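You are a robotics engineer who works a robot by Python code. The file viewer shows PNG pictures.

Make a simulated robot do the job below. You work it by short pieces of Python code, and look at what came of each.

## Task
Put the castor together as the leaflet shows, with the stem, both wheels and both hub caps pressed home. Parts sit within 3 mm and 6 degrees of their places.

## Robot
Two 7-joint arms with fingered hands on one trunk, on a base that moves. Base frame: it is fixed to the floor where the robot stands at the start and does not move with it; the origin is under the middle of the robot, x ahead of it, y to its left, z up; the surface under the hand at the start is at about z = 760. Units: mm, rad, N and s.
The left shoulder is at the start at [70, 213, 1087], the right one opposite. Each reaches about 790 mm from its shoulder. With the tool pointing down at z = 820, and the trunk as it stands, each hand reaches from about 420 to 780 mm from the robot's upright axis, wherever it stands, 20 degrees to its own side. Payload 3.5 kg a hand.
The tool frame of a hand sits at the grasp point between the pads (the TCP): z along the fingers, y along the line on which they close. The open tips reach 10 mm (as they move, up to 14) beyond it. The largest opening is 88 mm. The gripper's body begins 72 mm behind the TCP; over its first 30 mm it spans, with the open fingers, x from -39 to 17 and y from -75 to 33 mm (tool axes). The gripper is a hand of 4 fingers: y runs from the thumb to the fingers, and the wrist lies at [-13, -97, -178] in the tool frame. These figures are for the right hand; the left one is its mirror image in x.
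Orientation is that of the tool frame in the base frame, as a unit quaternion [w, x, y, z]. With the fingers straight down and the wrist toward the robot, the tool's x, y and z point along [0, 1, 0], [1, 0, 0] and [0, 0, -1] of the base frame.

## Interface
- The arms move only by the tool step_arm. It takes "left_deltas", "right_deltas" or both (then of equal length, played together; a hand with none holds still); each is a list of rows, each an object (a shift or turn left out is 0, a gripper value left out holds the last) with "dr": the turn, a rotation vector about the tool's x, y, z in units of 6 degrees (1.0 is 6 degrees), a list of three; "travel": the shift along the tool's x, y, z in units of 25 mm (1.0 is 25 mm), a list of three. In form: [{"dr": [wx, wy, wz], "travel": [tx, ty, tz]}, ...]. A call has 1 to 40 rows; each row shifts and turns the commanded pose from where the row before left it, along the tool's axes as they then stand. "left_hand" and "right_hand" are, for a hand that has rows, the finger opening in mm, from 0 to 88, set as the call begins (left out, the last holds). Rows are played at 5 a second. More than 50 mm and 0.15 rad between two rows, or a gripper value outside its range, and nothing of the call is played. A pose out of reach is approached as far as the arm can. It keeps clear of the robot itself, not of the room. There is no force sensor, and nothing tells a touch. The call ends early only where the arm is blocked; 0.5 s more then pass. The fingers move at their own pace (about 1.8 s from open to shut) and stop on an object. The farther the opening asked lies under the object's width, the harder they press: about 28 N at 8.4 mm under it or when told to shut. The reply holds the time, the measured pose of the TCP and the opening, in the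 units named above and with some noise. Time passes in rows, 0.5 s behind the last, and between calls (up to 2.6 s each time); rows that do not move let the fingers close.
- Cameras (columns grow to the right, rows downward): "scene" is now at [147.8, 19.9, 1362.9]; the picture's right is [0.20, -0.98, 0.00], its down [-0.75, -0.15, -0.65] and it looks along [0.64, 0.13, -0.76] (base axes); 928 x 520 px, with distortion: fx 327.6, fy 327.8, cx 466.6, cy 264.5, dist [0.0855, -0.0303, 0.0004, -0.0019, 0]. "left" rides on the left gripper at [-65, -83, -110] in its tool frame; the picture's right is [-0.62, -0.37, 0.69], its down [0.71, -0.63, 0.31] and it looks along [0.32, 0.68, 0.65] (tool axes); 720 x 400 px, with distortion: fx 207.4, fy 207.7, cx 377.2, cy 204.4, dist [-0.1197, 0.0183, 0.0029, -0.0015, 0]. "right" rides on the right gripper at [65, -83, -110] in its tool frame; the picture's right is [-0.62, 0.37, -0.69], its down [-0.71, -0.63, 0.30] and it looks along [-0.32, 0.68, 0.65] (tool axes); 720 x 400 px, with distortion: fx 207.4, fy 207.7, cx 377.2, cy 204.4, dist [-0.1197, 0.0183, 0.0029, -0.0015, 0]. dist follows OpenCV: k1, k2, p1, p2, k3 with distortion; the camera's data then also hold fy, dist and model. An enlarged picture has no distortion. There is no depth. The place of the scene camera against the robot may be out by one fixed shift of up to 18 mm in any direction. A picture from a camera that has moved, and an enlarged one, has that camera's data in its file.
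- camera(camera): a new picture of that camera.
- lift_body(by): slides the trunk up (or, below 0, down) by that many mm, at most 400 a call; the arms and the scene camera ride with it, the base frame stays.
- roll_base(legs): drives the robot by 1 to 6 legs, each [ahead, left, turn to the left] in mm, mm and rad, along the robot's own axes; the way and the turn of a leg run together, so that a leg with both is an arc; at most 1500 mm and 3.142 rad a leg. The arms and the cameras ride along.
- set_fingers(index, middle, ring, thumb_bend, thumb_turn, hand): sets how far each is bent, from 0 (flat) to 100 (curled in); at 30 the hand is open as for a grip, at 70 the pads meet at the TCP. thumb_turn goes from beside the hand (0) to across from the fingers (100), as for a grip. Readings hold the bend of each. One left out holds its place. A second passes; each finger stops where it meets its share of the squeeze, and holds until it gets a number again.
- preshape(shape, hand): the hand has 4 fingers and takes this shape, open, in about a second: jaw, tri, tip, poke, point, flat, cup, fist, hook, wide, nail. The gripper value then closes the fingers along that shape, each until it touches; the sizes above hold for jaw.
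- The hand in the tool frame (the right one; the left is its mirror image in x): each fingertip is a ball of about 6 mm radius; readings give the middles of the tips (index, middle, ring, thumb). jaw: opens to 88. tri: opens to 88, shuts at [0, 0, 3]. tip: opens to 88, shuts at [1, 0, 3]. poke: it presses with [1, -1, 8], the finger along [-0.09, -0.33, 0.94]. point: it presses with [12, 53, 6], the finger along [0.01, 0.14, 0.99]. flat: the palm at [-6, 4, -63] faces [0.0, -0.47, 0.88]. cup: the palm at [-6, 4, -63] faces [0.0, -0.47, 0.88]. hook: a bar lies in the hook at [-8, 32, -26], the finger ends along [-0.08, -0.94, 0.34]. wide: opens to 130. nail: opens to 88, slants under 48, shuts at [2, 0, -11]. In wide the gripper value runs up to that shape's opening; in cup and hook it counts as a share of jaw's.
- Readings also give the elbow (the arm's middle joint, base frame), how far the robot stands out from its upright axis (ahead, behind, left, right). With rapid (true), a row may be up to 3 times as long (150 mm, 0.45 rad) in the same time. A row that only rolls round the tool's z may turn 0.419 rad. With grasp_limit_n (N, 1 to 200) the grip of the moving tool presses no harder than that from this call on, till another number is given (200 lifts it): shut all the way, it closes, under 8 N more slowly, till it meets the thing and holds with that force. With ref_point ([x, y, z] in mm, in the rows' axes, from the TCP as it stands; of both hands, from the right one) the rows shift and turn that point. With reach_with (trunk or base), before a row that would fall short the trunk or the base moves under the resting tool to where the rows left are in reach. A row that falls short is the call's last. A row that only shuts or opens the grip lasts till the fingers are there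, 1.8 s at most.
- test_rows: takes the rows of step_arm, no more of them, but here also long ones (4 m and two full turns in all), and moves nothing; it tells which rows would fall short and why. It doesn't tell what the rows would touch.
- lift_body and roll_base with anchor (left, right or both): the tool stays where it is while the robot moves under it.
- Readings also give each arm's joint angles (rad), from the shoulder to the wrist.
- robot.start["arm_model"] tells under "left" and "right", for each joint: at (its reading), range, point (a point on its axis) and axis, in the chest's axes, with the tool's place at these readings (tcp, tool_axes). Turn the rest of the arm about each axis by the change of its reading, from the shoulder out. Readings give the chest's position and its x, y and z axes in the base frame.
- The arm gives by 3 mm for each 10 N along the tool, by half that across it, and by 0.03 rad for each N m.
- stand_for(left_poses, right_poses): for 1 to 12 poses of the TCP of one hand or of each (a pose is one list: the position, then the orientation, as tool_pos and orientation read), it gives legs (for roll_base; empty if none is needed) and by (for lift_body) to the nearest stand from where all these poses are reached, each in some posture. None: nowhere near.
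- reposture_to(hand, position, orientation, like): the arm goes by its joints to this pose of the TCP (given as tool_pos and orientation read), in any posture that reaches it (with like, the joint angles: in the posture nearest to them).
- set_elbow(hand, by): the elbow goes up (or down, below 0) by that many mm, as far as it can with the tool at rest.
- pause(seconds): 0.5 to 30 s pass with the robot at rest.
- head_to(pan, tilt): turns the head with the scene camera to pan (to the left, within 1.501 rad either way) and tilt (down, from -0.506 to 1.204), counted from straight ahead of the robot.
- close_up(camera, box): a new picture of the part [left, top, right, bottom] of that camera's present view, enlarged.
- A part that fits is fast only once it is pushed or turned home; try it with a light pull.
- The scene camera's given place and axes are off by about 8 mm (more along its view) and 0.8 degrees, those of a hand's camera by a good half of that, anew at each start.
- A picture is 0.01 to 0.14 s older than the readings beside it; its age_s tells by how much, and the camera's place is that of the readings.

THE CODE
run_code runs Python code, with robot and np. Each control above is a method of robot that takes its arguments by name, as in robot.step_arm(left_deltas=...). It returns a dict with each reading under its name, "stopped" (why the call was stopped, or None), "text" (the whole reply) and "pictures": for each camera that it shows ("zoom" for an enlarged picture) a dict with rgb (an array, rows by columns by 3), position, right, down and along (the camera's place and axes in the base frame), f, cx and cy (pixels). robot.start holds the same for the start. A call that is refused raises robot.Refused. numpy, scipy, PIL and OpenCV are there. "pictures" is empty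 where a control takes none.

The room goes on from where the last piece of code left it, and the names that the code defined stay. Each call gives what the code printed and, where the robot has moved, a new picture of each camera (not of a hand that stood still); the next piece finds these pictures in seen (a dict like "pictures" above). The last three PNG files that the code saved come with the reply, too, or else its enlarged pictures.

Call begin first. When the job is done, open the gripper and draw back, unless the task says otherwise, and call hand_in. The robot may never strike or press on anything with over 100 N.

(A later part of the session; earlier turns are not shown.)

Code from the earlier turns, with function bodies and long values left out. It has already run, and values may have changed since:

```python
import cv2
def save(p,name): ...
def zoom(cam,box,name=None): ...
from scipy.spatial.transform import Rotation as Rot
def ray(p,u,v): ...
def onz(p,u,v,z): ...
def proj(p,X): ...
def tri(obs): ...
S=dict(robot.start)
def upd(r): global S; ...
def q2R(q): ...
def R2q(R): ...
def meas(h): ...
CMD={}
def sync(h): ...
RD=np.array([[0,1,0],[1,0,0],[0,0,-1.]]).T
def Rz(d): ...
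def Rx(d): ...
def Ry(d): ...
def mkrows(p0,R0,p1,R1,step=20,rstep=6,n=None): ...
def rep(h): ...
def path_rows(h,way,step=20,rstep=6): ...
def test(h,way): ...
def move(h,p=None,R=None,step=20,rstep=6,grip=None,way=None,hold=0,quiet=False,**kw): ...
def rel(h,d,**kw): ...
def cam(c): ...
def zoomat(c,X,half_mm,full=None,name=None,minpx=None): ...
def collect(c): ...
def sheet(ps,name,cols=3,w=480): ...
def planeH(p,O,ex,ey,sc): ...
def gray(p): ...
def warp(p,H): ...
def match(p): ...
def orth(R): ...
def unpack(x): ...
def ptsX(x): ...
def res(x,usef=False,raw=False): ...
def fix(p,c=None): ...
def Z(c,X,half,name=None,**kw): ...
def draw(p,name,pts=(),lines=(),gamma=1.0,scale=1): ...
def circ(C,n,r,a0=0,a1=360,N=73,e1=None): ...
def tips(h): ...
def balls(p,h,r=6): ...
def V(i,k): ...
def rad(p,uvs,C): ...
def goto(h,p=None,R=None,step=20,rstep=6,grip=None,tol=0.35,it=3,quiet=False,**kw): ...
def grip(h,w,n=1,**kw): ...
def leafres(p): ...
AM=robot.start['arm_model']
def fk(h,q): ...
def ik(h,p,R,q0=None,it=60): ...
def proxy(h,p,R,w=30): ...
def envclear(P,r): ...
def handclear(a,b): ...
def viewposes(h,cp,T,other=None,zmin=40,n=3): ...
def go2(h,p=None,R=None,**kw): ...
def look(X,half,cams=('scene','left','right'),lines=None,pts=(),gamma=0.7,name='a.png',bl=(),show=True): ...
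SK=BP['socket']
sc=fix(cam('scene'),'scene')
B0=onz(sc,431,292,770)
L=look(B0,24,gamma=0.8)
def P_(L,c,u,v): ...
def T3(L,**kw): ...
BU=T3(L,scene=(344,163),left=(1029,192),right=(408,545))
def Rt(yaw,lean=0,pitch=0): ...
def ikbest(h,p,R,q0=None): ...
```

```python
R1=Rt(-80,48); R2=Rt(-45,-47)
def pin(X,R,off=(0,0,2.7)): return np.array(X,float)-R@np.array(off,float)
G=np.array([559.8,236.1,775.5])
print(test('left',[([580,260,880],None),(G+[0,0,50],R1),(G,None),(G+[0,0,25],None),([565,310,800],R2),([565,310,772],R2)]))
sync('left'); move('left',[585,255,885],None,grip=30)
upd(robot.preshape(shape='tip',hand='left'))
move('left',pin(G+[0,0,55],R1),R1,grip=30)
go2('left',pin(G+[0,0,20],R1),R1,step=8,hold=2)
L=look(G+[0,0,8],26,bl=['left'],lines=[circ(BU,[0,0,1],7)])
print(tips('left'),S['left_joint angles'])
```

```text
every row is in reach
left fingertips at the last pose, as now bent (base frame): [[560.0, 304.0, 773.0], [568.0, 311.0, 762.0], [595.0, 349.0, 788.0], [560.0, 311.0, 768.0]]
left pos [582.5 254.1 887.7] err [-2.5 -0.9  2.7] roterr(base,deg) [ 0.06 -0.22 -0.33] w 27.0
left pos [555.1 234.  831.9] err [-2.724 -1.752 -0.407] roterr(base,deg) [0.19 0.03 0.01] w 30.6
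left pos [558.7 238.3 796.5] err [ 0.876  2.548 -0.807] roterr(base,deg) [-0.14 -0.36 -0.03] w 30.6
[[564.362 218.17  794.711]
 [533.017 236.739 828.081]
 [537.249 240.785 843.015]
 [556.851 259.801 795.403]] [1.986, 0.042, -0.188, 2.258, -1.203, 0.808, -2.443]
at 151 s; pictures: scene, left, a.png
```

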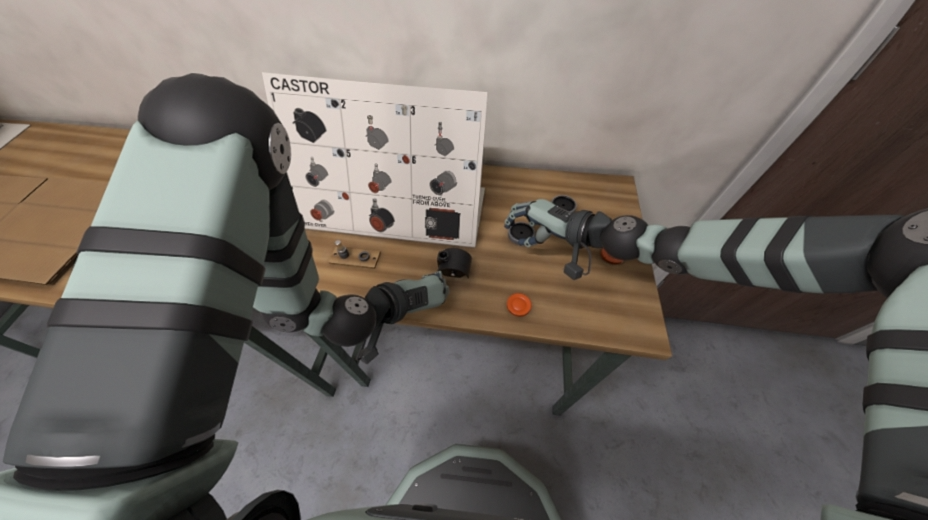

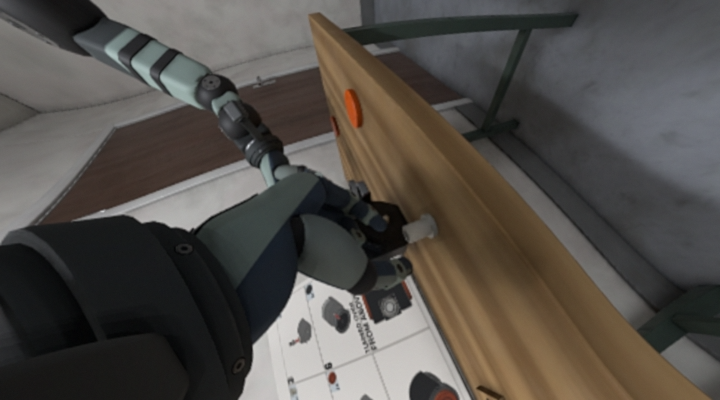

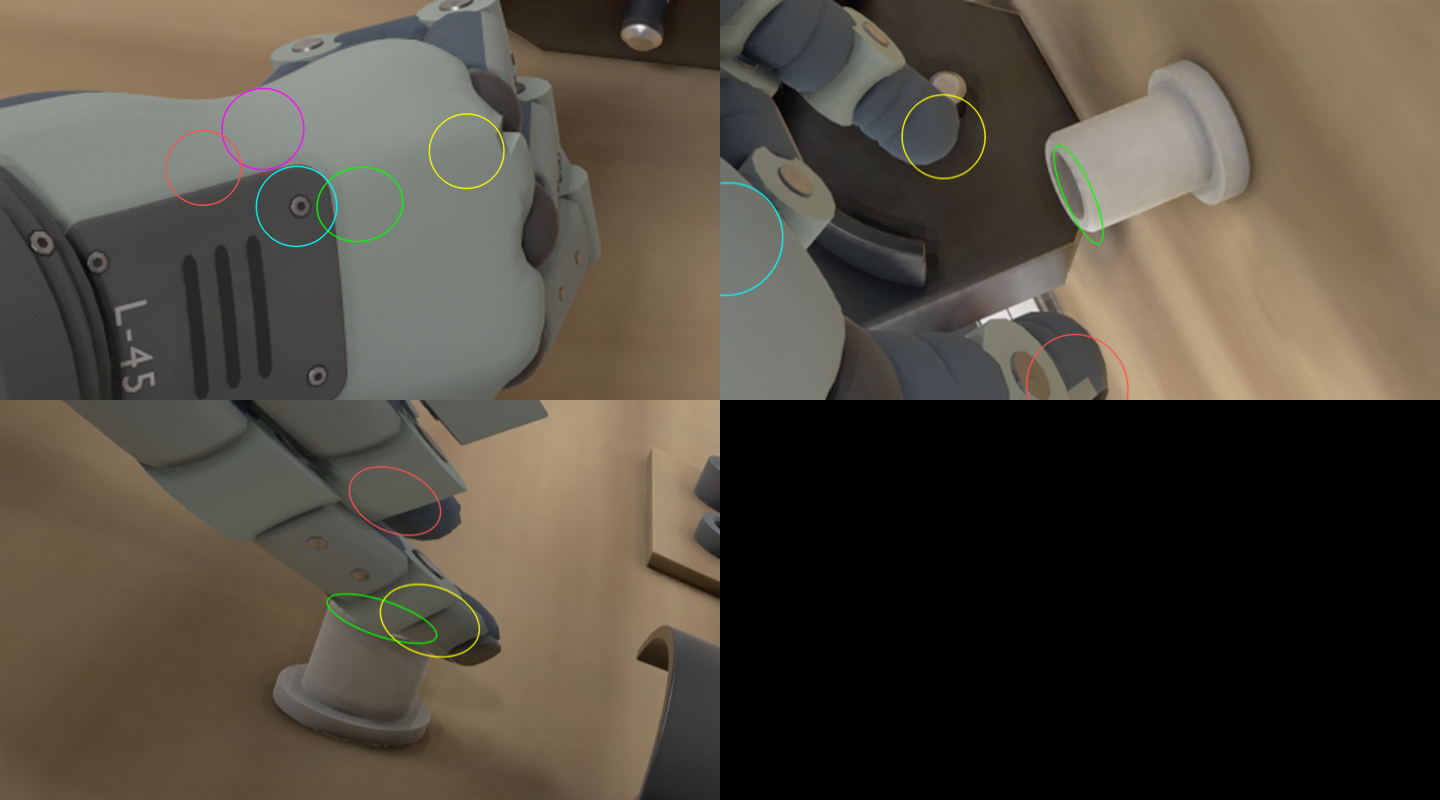

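```python
OFFL=np.array([2.0,-1.0,0.5])
def pinchpt(h):
    t=tips(h); return (t[0]+t[3])/2
d=G-(pinchpt('left')+OFFL); print(d)
rel('left',d,step=6,hold=2); grip('left',22,2)
def balls2(p,h,off,idx=(0,3),r=6): return [circ(t+off,t-p['position'],r) for t in tips(h)[list(idx)]]
L=look(G,20,cams=('left','right'),lines=lambda p:[circ(BU,[0,0,1],7)]+balls2(p,'left',OFFL*(p['cam']!='left')))
print(tips('left')+OFFL, pinchpt('left')+OFFL)
```

```text
[ -2.806  -1.885 -20.057]
left pos [556.7 234.5 777.7] err [1.682 0.634 0.45 ] roterr(base,deg) [-0.14 -0.36 -0.03] w 30.6
left w 20.9 [[-0.3, 17.4, 2.4], [6.6, -2.8, -40.1], [20.9, -5.8, -47.0], [0.3, -17.9, 2.9]] [59.0, 93.0, 95.0, 60.0, 100.0]
[[563.183 216.633 776.541]
 [532.917 231.939 809.881]
 [536.676 235.7   825.14 ]
 [557.832 251.533 776.534]] [560.507 234.083 776.537]
at 154 s; pictures: scene, left, a.png
```

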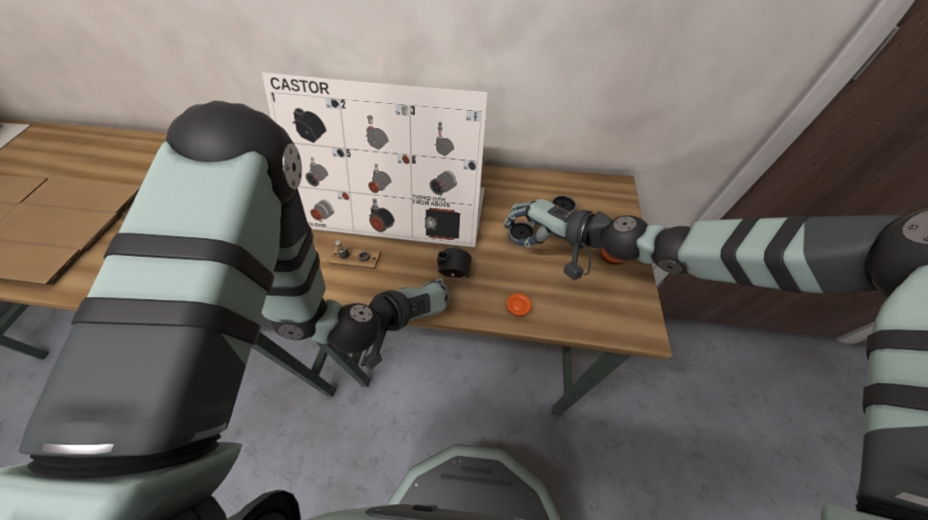

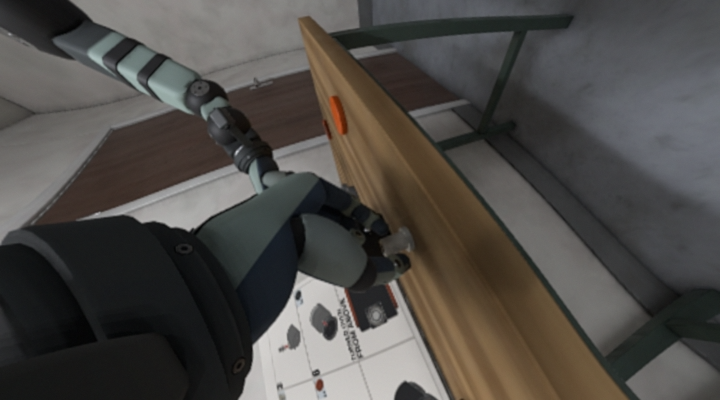

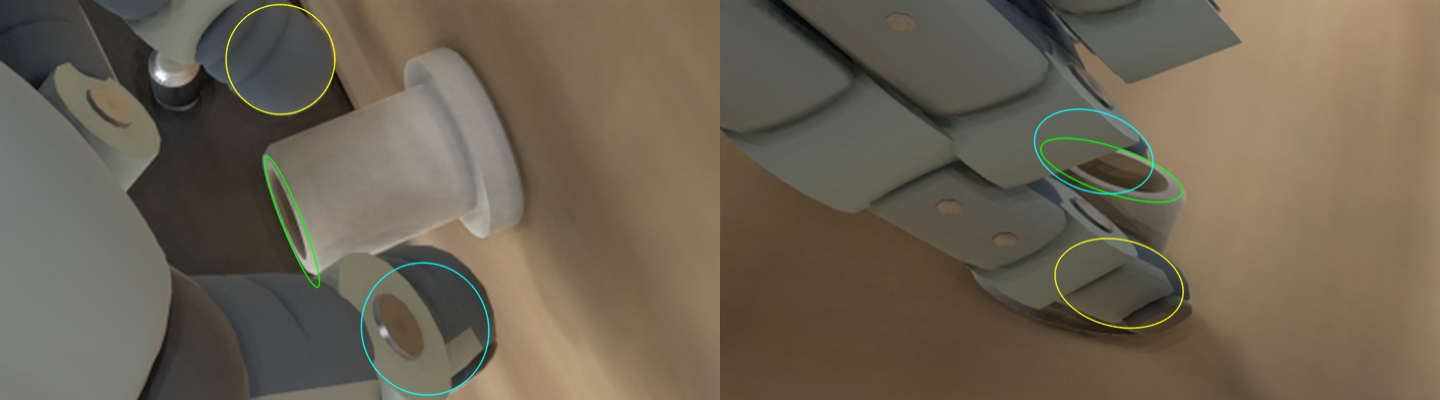

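```python
rel('left',[0,1,-0.7],hold=1); print(pinchpt('left')+OFFL)
grip('left',0,6,grasp_limit_n=2.5)
ims=[]
def snap(c,X,half,g=0.7):
    p=Z(c,X,half,minpx=10); return draw(p,None,gamma=g)
ims.append(snap('left',G,18))
rel('left',[0,0,4],step=2); print(S['clock'],S['left_fingertips']); ims.append(snap('left',pinchpt('left'),18))
for i in range(4):
    upd(robot.pause(seconds=2.0)); print(S['clock'],S['left_gripper_width'],S['left_fingertips'][0],S['left_fingertips'][3]); ims.append(snap('left',pinchpt('left'),18))
sheet(ims,'a.png',3,480)
```

```text
left pos [557.6 236.7 776.2] err [ 2.582  1.834 -0.35 ] roterr(base,deg) [-0.14 -0.36 -0.03] w 21.8
[561.228 235.98  775.096]
left w 12.1 [[-1.5, 12.2, 3.3], [6.8, -3.2, -42.4], [20.6, -6.5, -48.8], [0.1, -11.3, 1.7]] [64.0, 95.0, 97.0, 65.0, 100.0]
left pos [557.  235.3 780. ] err [ 1.982  0.434 -0.55 ] roterr(base,deg) [-0.14 -0.36 -0.03] w 12.1
157.2 [[-1.5, 12.2, 3.3], [6.8, -3.2, -42.4], [20.6, -6.5, -48.8], [0.1, -11.3, 1.7]]
159.2 12.4 [-1.5, 12.2, 3.3] [0.1, -11.3, 1.7]
161.2 12.4 [-1.5, 12.2, 3.3] [0.1, -11.3, 1.7]
163.2 12.4 [-1.5, 12.2, 3.3] [0.1, -11.3, 1.7]
165.2 12.4 [-1.5, 12.2, 3.3] [0.1, -11.3, 1.7]
at 165 s; pictures: scene, left, a.png
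```

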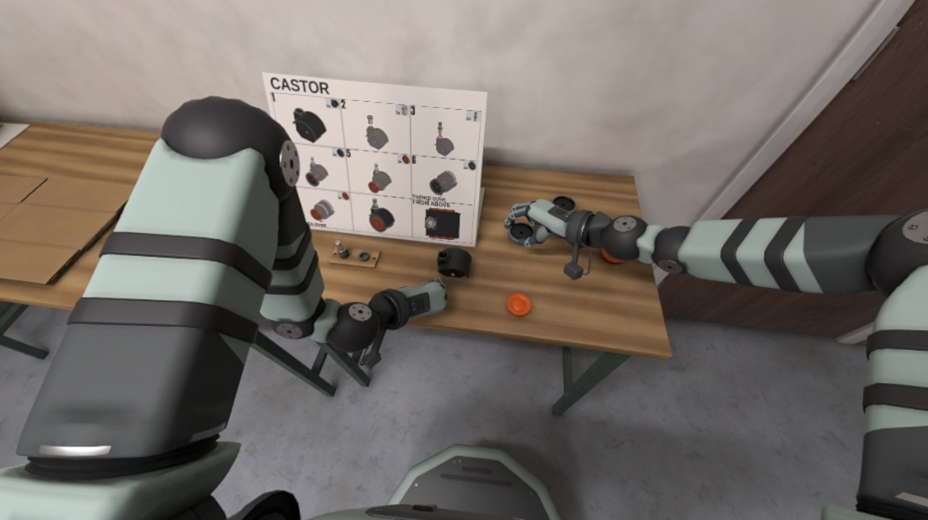

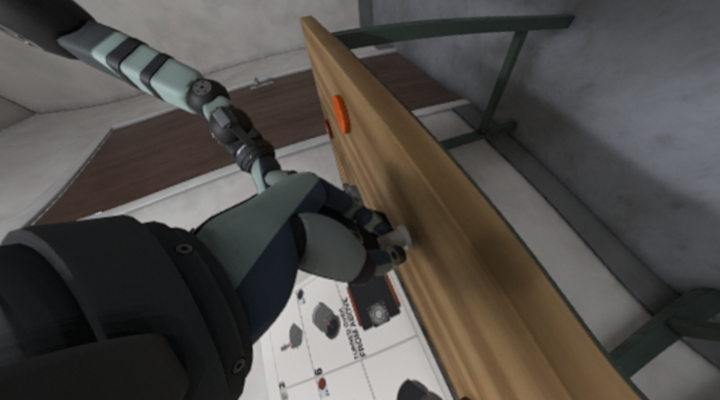

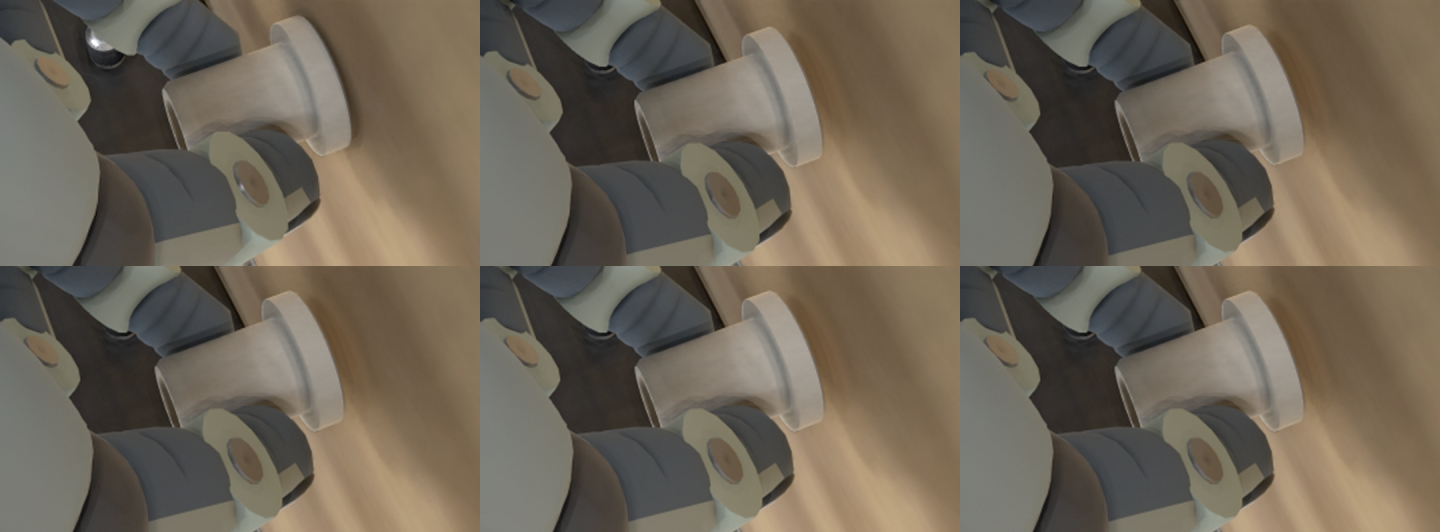

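```python
def pathclear(h,way,w=15,skip=3):
    p0,R0=CMD[h];o=[]
    for p1,R1_ in way:
        p1=p0 if p1 is None else np.array(p1,float);R1_=R0 if R1_ is None else R1_
        rv=Rot.from_matrix(R0.T@R1_).as_rotvec()
        c=[envclear(*[a[skip:] for a in proxy(h,p0+(p1-p0)*t,R0@Rot.from_rotvec(rv*t).as_matrix(),w)]) for t in np.linspace(0,1,11)]
        o.append(np.min(c,0).round(0).tolist());p0,R0=p1,R1_
    return o
R2=Rt(-45,-42); Q=np.array([565,310,788.])
way=[(pin([558,240,788],R1),R1),(pin(Q,R1),R1),(pin(Q,Rt(-62,3)),Rt(-62,3)),(pin(Q,R2),R2)]
print(pathclear('left',way),test('left',way)[:60])
ims=[]
for w_ in way:
    move('left',*w_,step=10,rstep=4); ims.append(snap('left',pinchpt('left'),20))
    if S['left_gripper_width']<8: break
sheet(ims,'a.png',2,600)
L=look(pinchpt('left'),26,cams=('scene','right'),name='b.png')
```

```text
[[22.0, 128.0], [31.0, 129.0], [31.0, 100.0], [26.0, 71.0]] every row is in reach
left fingertips at the last pose, as n
left pos [558.5 240.2 790. ] err [2.476 0.548 0.193] roterr(base,deg) [-0.24 -0.37 -0.08] w 12.4
left pos [566.4 309.9 789.4] err [ 3.376  0.248 -0.407] roterr(base,deg) [-0.14 -0.36 -0.03] w 12.4
left pos [566.2 311.9 790.4] err [ 1.325  1.966 -0.296] roterr(base,deg) [-0.01 -0.07 -0.35] w 12.4
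left pos [567.9 312.9 789. ] err [ 1.623  1.623 -1.006] roterr(base,deg) [ 0.17 -0.51 -0.17] w 12.4
at 175 s; pictures: scene, left, a.png, b.png
```

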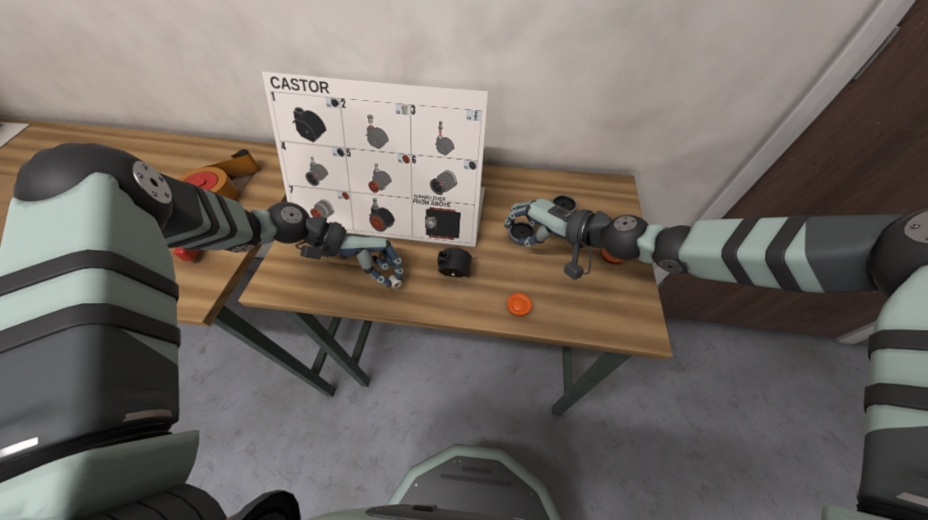

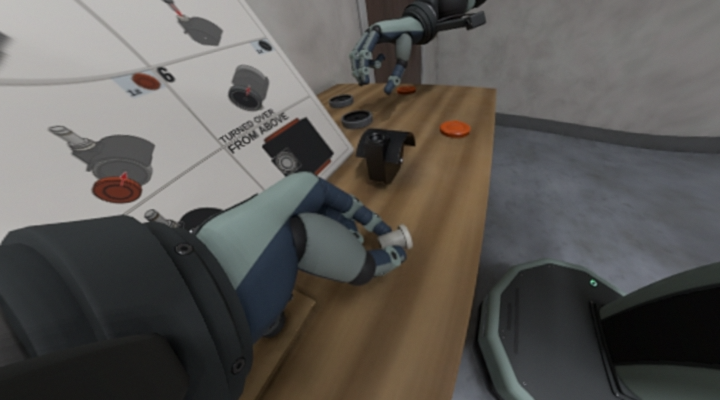

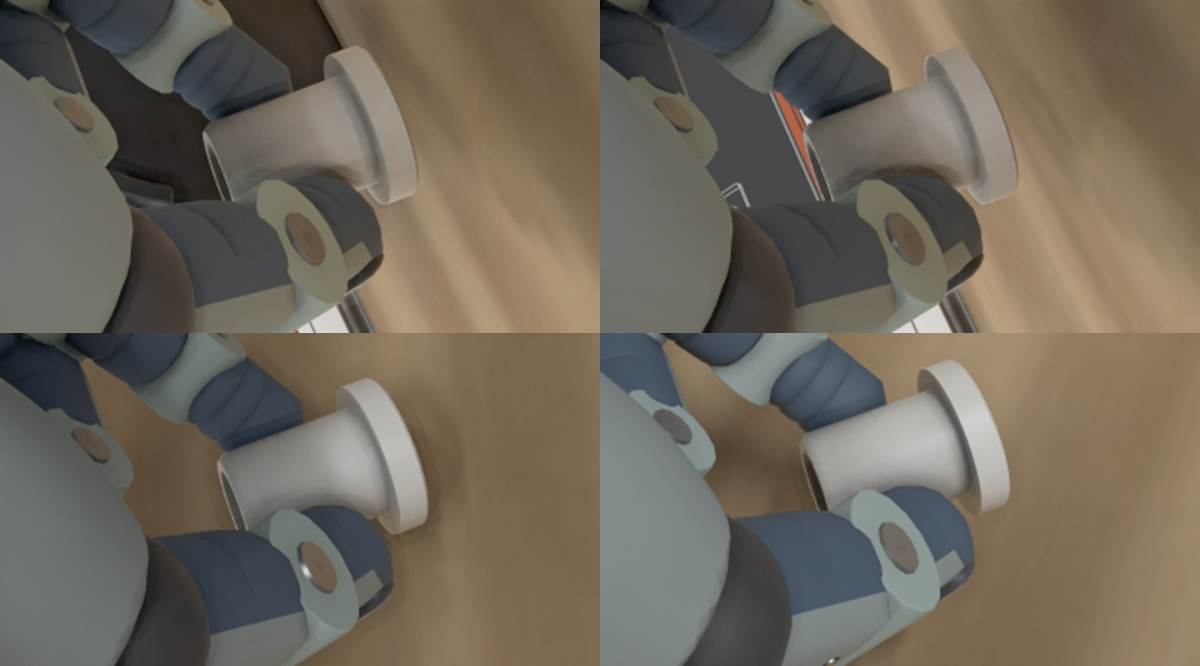

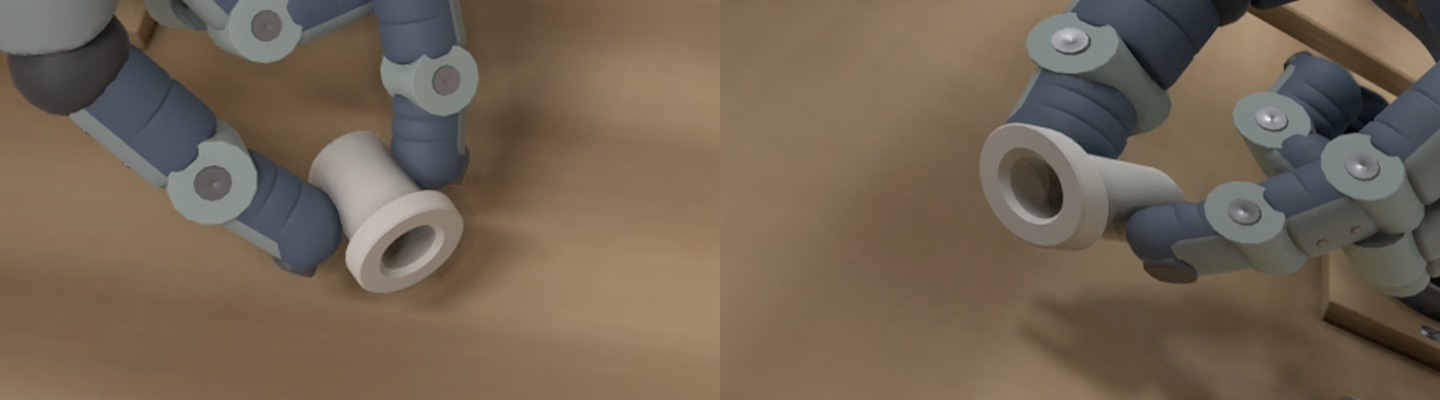

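```python
F=T3(L,scene=(408,250),right=(1033,186))
dz=771.3-F[2]; print(dz, pinchpt('left'))
rel('left',[0,0,dz+4],step=5,hold=1); rel('left',[0,0,-4],step=2,hold=2)
L=look(F+[0,0,dz],22,cams=('scene','right'),name='a.png')
```

```text
[556.756 299.169 791.655] [0.28 0.28]
-20.354504867687865 [566.485 310.569 787.673]
left pos [569.7 312.7 771.9] err [ 3.423  1.423 -1.752] roterr(base,deg) [-0.02 -0.43 -0.2 ] w 12.4
left pos [569.4 313.3 770.7] err [3.123 2.023 1.048] roterr(base,deg) [-0.02 -0.43 -0.2 ] w 12.4
at 177 s; pictures: scene, left, a.png
```

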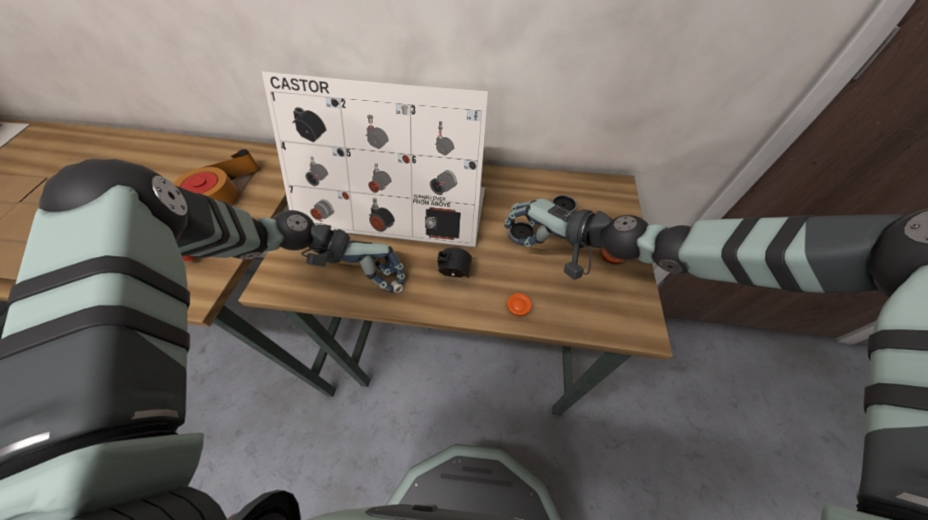

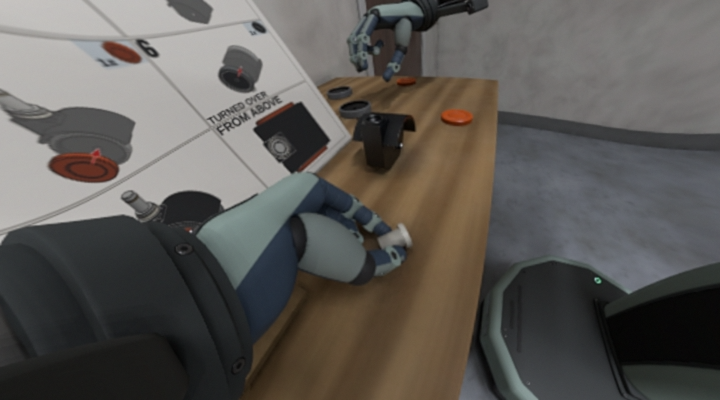

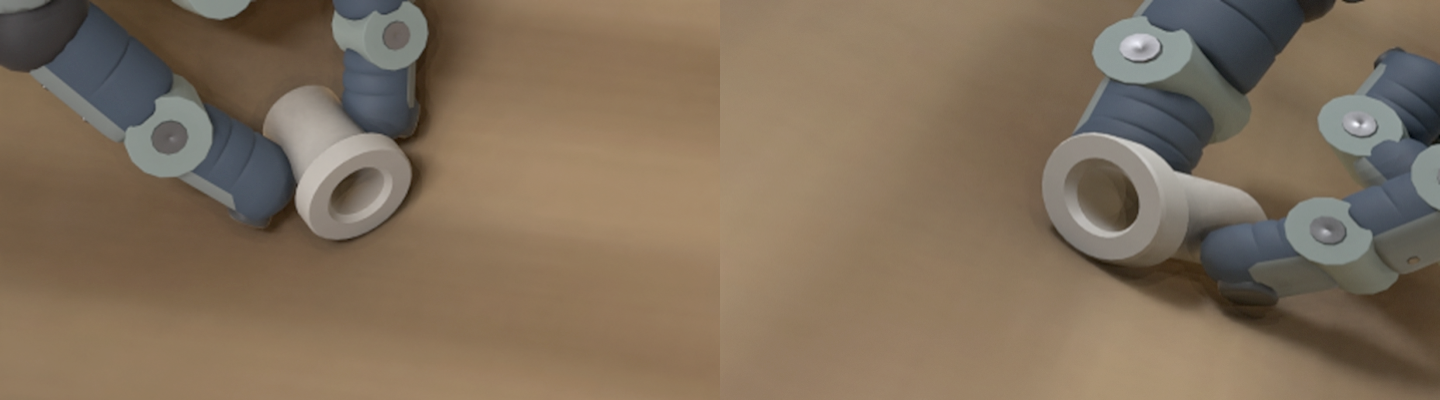

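```python
grip('left',18,4); upd(robot.pause(seconds=1.0)); grip('left',34,3)
rel('left',[0,0,35],step=7,hold=2)
upd(robot.pause(seconds=1.0))
L=look([565,310,770],22,name='a.png')
```

```text
left w 16.6 [[-1.0, 15.2, 3.5], [6.8, -3.2, -42.4], [20.2, -6.1, -49.8], [0.3, -14.5, 2.6]] [61.0, 96.0, 98.0, 63.0, 100.0]
left w 33.9 [[0.2, 23.2, 4.1], [7.2, -2.9, -40.5], [21.4, -5.7, -45.9], [-0.2, -22.8, 1.9]] [54.0, 93.0, 95.0, 54.0, 100.0]
left pos [570. 312. 804.] err [ 3.723  0.723 -0.652] roterr(base,deg) [ 0.02 -0.42 -0.1 ] w 33.7
at 183 s; pictures: scene, left, a.png
```

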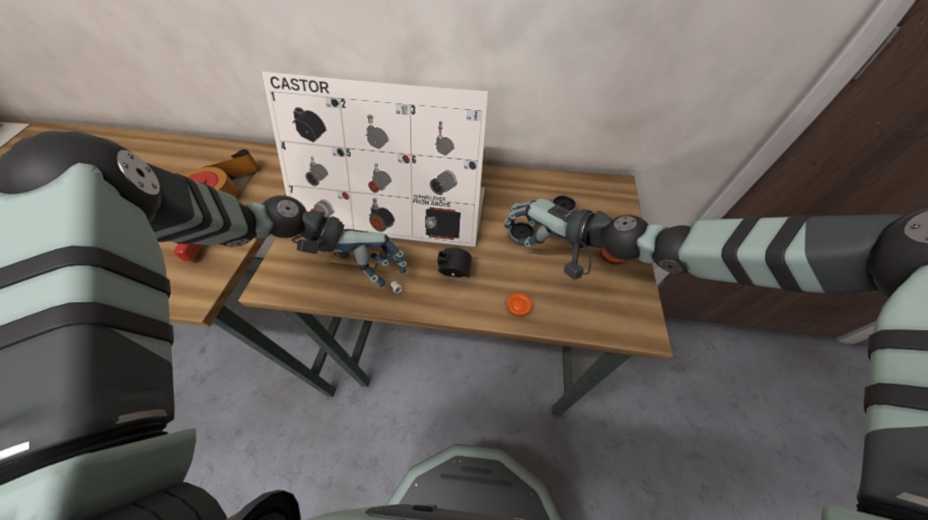

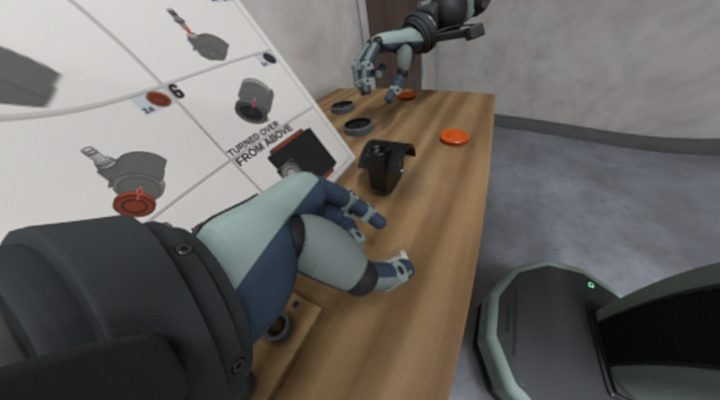

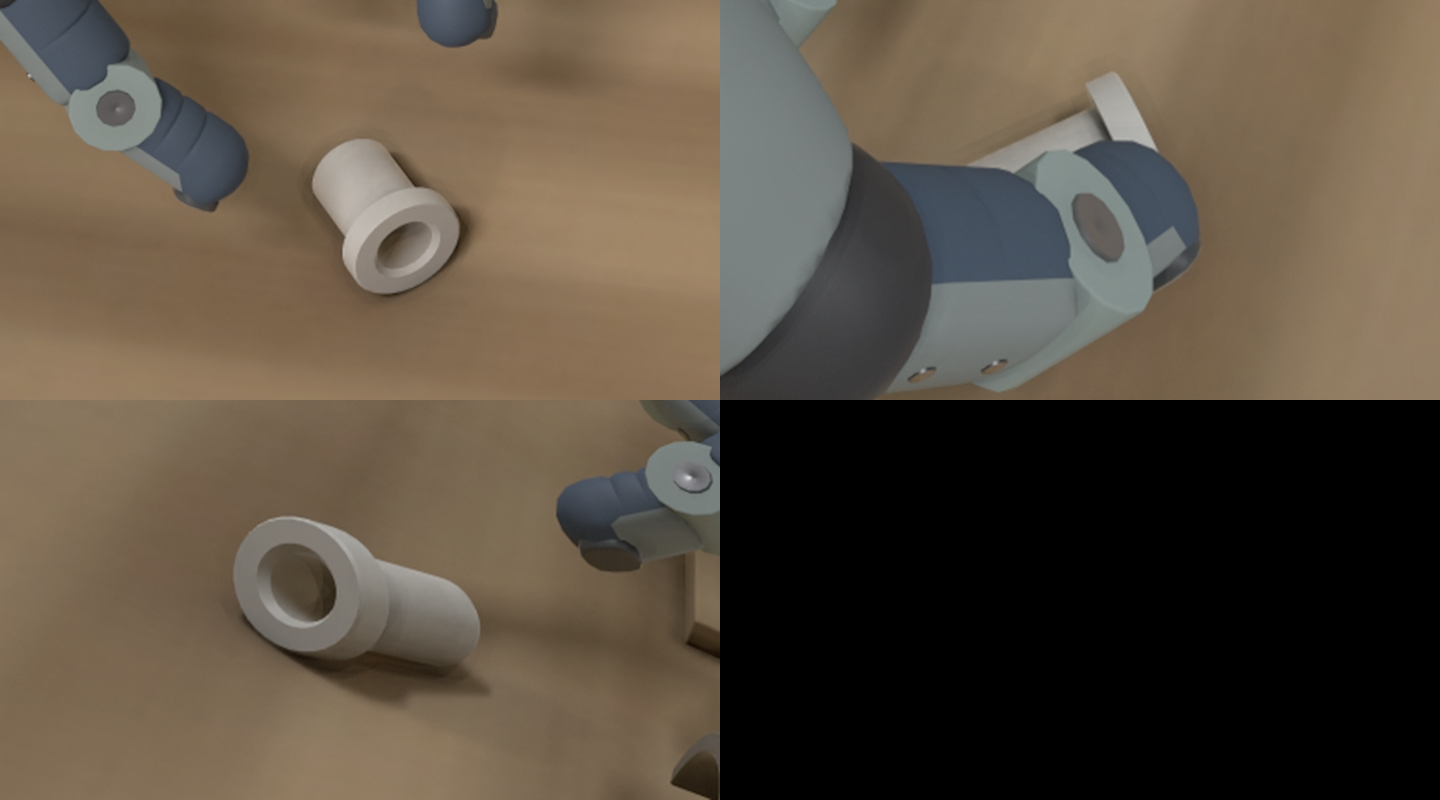

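```python
from scipy.ndimage import map_coordinates
def basis(n):
    n=np.array(n,float);n=n/np.linalg.norm(n);e1=np.cross(n,[0.3,0.9,0.1] if abs(n[2])>0.7 else [0,0,1.]);e1/=np.linalg.norm(e1);return e1,np.cross(n,e1),n
def samples(M,C,n,p,occ=()):
    e1,e2,n=basis(n);X=[];T=[];o=p['position']
    for r,h in M['circ']:
        t=np.linspace(0,2*np.pi,int(np.clip(r*5,24,90)),endpoint=False)
        X.append(C+h*n+r*(np.cos(t)[:,None]*e1+np.sin(t)[:,None]*e2));T.append(-np.sin(t)[:,None]*e1+np.cos(t)[:,None]*e2)
    v=(o-C)-n*((o-C)@n);D=np.linalg.norm(v);v/=D;s=np.cross(n,v)
    for r,h0,h1 in M['sil']:
        if D<r*1.5: continue
        hs=np.linspace(h0,h1,max(3,int(abs(h1-h0)*1.3)))
        for sg in(1,-1):
            X.append(C+hs[:,None]*n+r*(r/D*v+sg*np.sqrt(1-(r/D)**2)*s));T.append(np.tile(n,(len(hs),1)))
    X=np.vstack(X);T=np.vstack(T);d=o-X;d/=np.linalg.norm(d,axis=1)[:,None]
    Y=X[:,None]+d[:,None]*np.arange(0.5,75,0.5)[None,:,None];vis=np.ones(len(X),bool)
    for (Mo,Co,no) in [(M,C,n)]+list(occ):
        hh=(Y-Co)@no;rr=np.linalg.norm(Y-Co-hh[...,None]*no,axis=2)
        for ri,ro,h0,h1 in Mo['solid']: vis&=~((rr<ro-0.15)&(rr>=ri+0.15*(ri>0))&(hh>min(h0,h1)+0.15)&(hh<max(h0,h1)-0.15)).any(1)
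    return X[vis],T[vis]
def fitrev(M,C,n,views,free_tilt=True,ks=(1.6,1.0,0.6,0.4),fixz=False,occ=(),name=None,gamma=0.6,mask=None,verbose=True,thr=3.0):
    C=np.array(C,float);n=np.array(n,float)/np.linalg.norm(n)
    ims=[cv2.GaussianBlur(((np.asarray(p['rgb'])/255.)**0.6*255).astype('float32'),(0,0),1.0) for p in views]
    for k in ks:
        A=[];b=[];Wt=[];used=[];e1,e2,n=basis(n)
        for p,im in zip(views,ims):
            X,T=samples(M,C,n,p,occ)
            if mask is not None:
                m_=mask(p,X);X=X[m_];T=T[m_]
            if len(X)<2: used.append(np.zeros((0,2)));continue
            uv=proj(p,X);d=X-p['position'];d/=np.linalg.norm(d,axis=1)[:,None];N=np.cross(T,d);N/=np.linalg.norm(N,axis=1)[:,None]+1e-9
            du=proj(p,X+N)-uv;ts=np.linspace(-k-0.3,k+0.3,41);q=uv[:,None]+du[:,None]*ts[None,:,None]
            prof=np.stack([map_coordinates(im[...,c],[q[...,1],q[...,0]],order=1,mode='nearest') for c in range(3)],-1)
            g=np.linalg.norm(np.gradient(prof,axis=1),axis=2)/((ts[1]-ts[0])*np.linalg.norm(du,axis=1))[:,None]
            pk=(g>=np.roll(g,1,1))&(g>=np.roll(g,-1,1));pk[:,[0,-1]]=False
            sc_=np.minimum(g,25)*pk*np.exp(-0.5*(ts/k)**2);j=sc_.argmax(1);gi=g[np.arange(len(j)),j]
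            ok=(sc_.max(1)>0)&(gi>thr)&(uv[:,0]>2)&(uv[:,1]>2)&(uv[:,0]<im.shape[1]-3)&(uv[:,1]<im.shape[0]-3)
            m=np.cross(X-C,N);A.append(np.c_[N,m@e1,m@e2][ok]);b.append(ts[j][ok]);Wt.append(np.minimum(gi[ok]/10,1));used.append(q[np.arange(len(j)),j][ok])
        A=np.vstack(A);b=np.concatenate(b);Wt=np.concatenate(Wt);x_=np.zeros(5)
        reg=np.diag([1e-2,1e-2,1e6 if fixz else 1e-2]+[1 if free_tilt else 1e9]*2)
        for _ in range(12):
            r=A@x_-b;w=Wt/(1+(r/(0.3*k))**2)**2;x_=np.linalg.solve((A*w[:,None]).T@A+reg,(A*w[:,None]).T@b)
        C=C+x_[:3];n=Rot.from_rotvec(x_[3]*e1+x_[4]*e2).apply(n)
    r=A@x_-b
    if verbose: print('fit C',C.round(2),'n',n.round(3),'inl',int((abs(r)<0.25).sum()),'/',len(r))
    if name: showfit([(M,C,n)],views,name,gamma)
    return C,n
def showfit(objs,views,name,gamma=0.6):
    out=[]
    for p in views:
        im=draw(p,None,gamma=gamma)
        for i,(M,C,n) in enumerate(objs):
            X,_=samples(M,np.array(C,float),np.array(n,float),p,[o for j,o in enumerate(objs) if j!=i])
            if len(X)<2: continue
            for u,v in proj(p,X): cv2.circle(im,(int(u*16),int(v*16)),18,[(0,255,0),(255,255,0),(0,255,255)][i%3],-1,cv2.LINE_AA,4)
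        out.append(im)
    sheet(out,name,2,720)
MB=dict(circ=[(9.9,0),(9.9,-3.8),(6.2,0),(7,-20.9)],sil=[(9.9,-0.3,-3.5),(7,-4.5,-20.5)],solid=[(5,9.9,0,-3.8),(5,7,-3.8,-21.5)])
F=T3(L,scene=(408,245),right=(296,585))
n0=np.array([-0.7,-0.7,0.16])
Cb,nb=fitrev(MB,F,n0,[L['scene'],L['right']],name='a.png')
print(np.degrees(np.arctan2(nb[1],nb[0])),np.degrees(np.arcsin(nb[2])))
```

```text
[555.891 299.225 774.221] [0.14 0.14]
fit C [555.64 299.68 773.74] n [-0.747 -0.648  0.146] inl 230 / 315
-139.04372294779384 8.373491051009289
at 183 s; pictures: a.png
```

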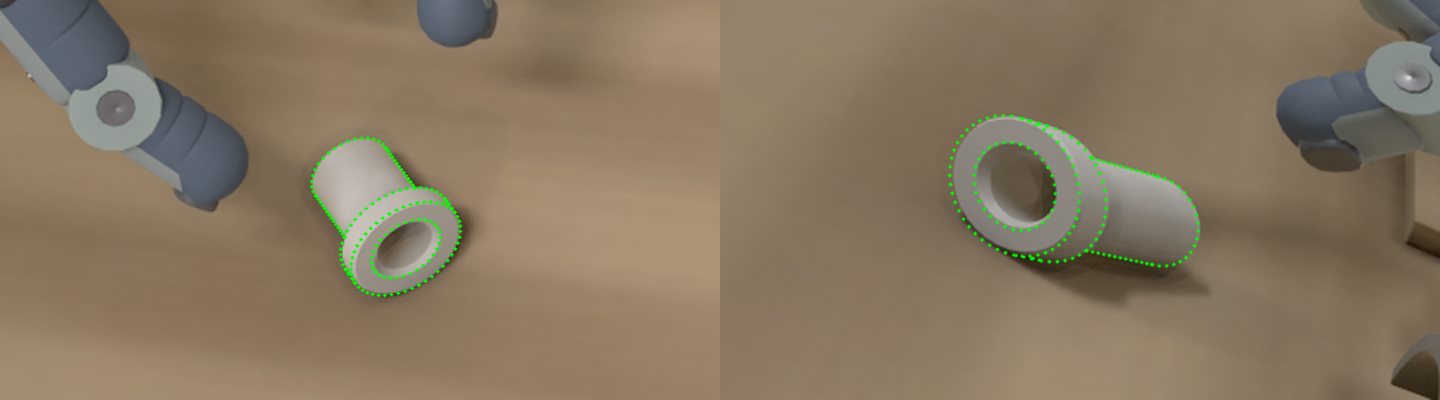

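```python
G=Cb-9.8*nb; R1c=Rt(-49,37); print(G)
way=[(pin(G+[0,0,45],R2),R2),(pin(G+[0,0,45],Rt(-47,0)),Rt(-47,0)),(pin(G+[0,0,45],R1c),R1c),(pin(G+[0,0,15]-OFFL,R1c),R1c)]
print(pathclear('left',way+[(pin(G,R1c),R1c)]),test('left',way+[(pin(G,R1c),R1c)])[:200])
sync('left'); move('left',way=way[:3],grip=28); go2('left',*way[3],step=8,hold=2)
L=look(G+[0,0,6],22,cams=('left','right'),lines=lambda p:[np.array([Cb,Cb-21*nb])]+balls2(p,'left',OFFL*(p['cam']!='left')),pts=[G])
print(pinchpt('left')+OFFL-G)
```

```text
[562.96  306.034 772.315]
[[41.0, 78.0], [55.0, 87.0], [66.0, 113.0], [36.0, 116.0], [21.0, 107.0]] every row is in reach
left fingertips at the last pose, as now bent (base frame): [[582.0, 290.0, 772.0], [549.0, 296.0, 811.0], [552.0, 304.0, 824.0], [551.0, 324.0, 773.0]]
left pos [560.8 306.2 818.9] err [-0.934  1.232 -0.571] roterr(base,deg) [-0.41  0.13 -0.12] w 28.9
left pos [560.  306.6 789.4] err [0.266 0.632 0.429] roterr(base,deg) [ 0.27 -0.12  0.04] w 28.9
[-0.143  0.945 15.917]
at 189 s; pictures: scene, left, a.png
```

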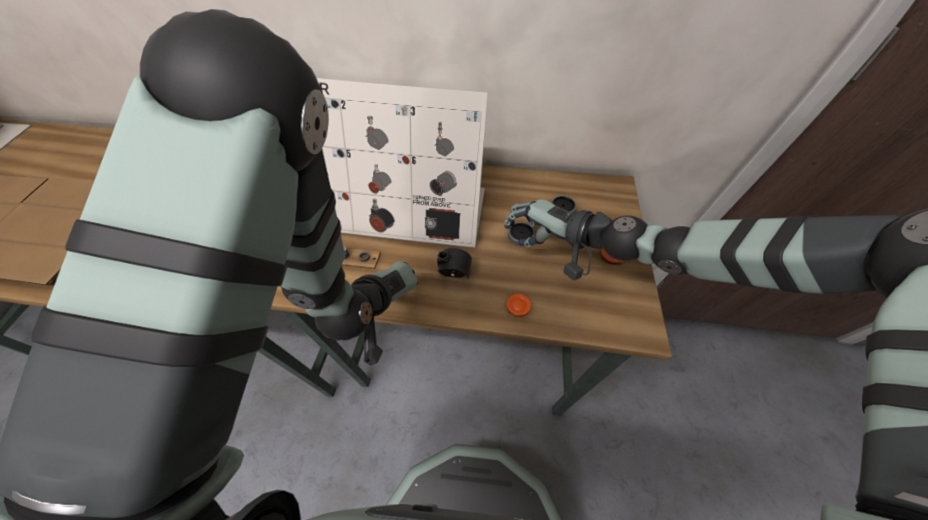

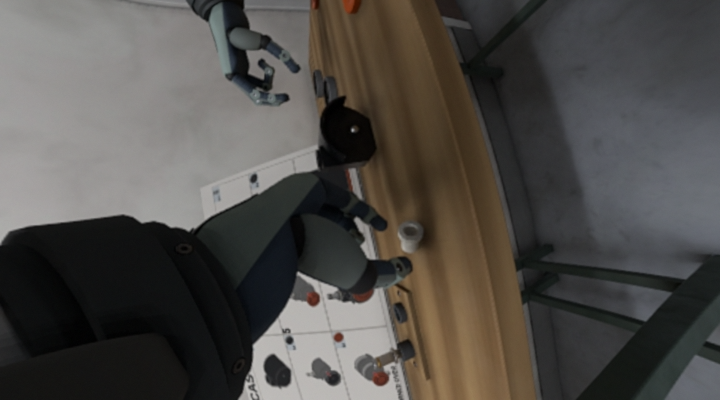

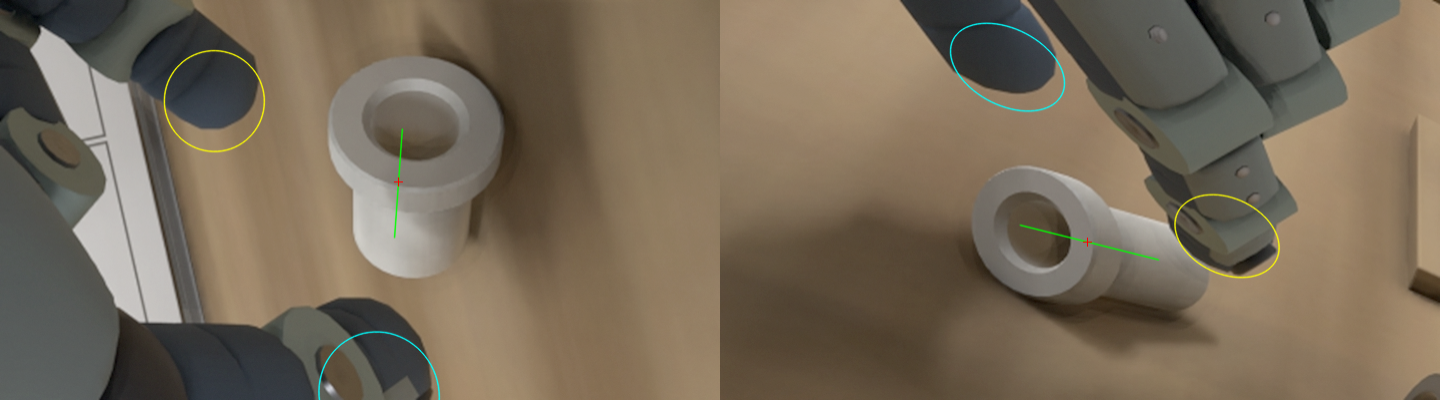

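```python
d=G+[0,0,-1.6]-(pinchpt('left')+OFFL); rel('left',d,step=5,hold=2)
L=look(G,18,cams=('left','right'),lines=lambda p:[np.array([Cb,Cb-21*nb])]+balls2(p,'left',OFFL*(p['cam']!='left')),pts=[G])
print(pinchpt('left')+OFFL-G)
```

```text
left pos [559.9 304.9 772.7] err [ 0.023 -0.124  1.245] roterr(base,deg) [ 0.24 -0.25 -0.11] w 28.9
[-0.236 -0.758 -0.782]
at 190 s; pictures: scene, left, a.png
```

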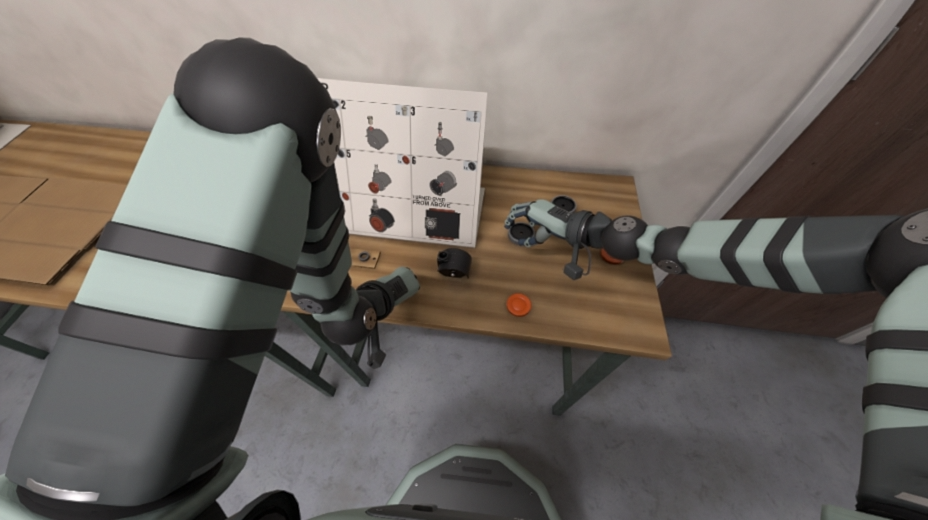

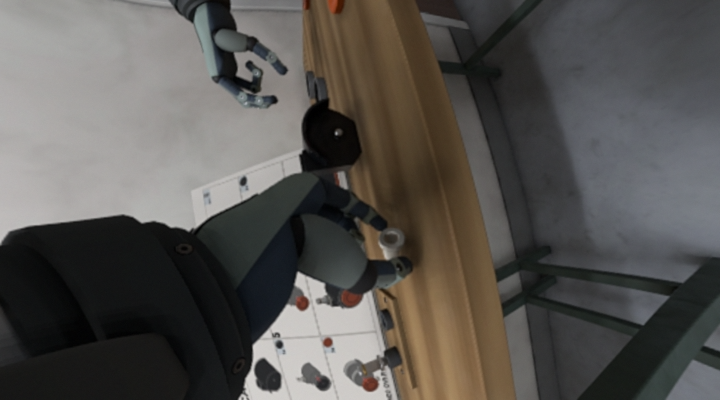

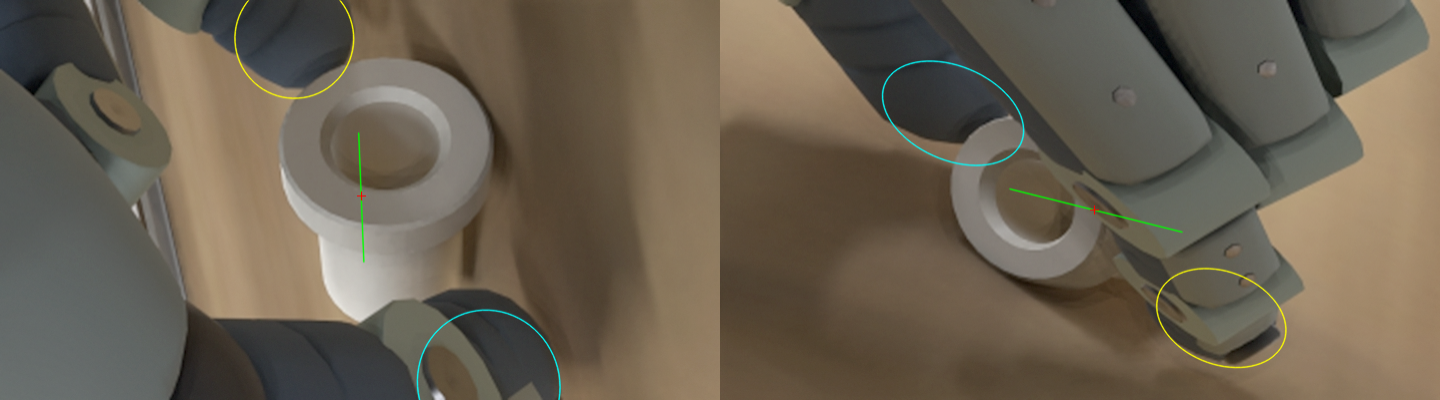

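```python
grip('left',0,7,grasp_limit_n=2.5)
ims=[snap('left',pinchpt('left'),18)]
rel('left',[0,0,15],step=3,hold=1); ims.append(snap('left',pinchpt('left'),18))
upd(robot.pause(seconds=3)); ims.append(snap('left',pinchpt('left'),18)); ims.append(snap('right',pinchpt('left'),22))
print(S['left_gripper_width'],S['left_fingertips'])
sheet(ims,'a.png',2,600)
```

```text
left w 10.7 [[-0.7, 9.9, 3.3], [7.1, -2.6, -44.2], [21.1, -4.5, -49.8], [0.2, -13.5, 1.9]] [66.0, 96.0, 98.0, 64.0, 100.0]
left pos [559.  304.3 788.7] err [-0.877 -0.724  2.245] roterr(base,deg) [ 0.35 -0.24 -0.04] w 10.7
10.8 [[-0.7, 9.9, 3.3], [7.1, -2.6, -44.2], [21.1, -4.5, -49.8], [0.2, -13.5, 1.9]]
at 197 s; pictures: scene, left, a.png
```

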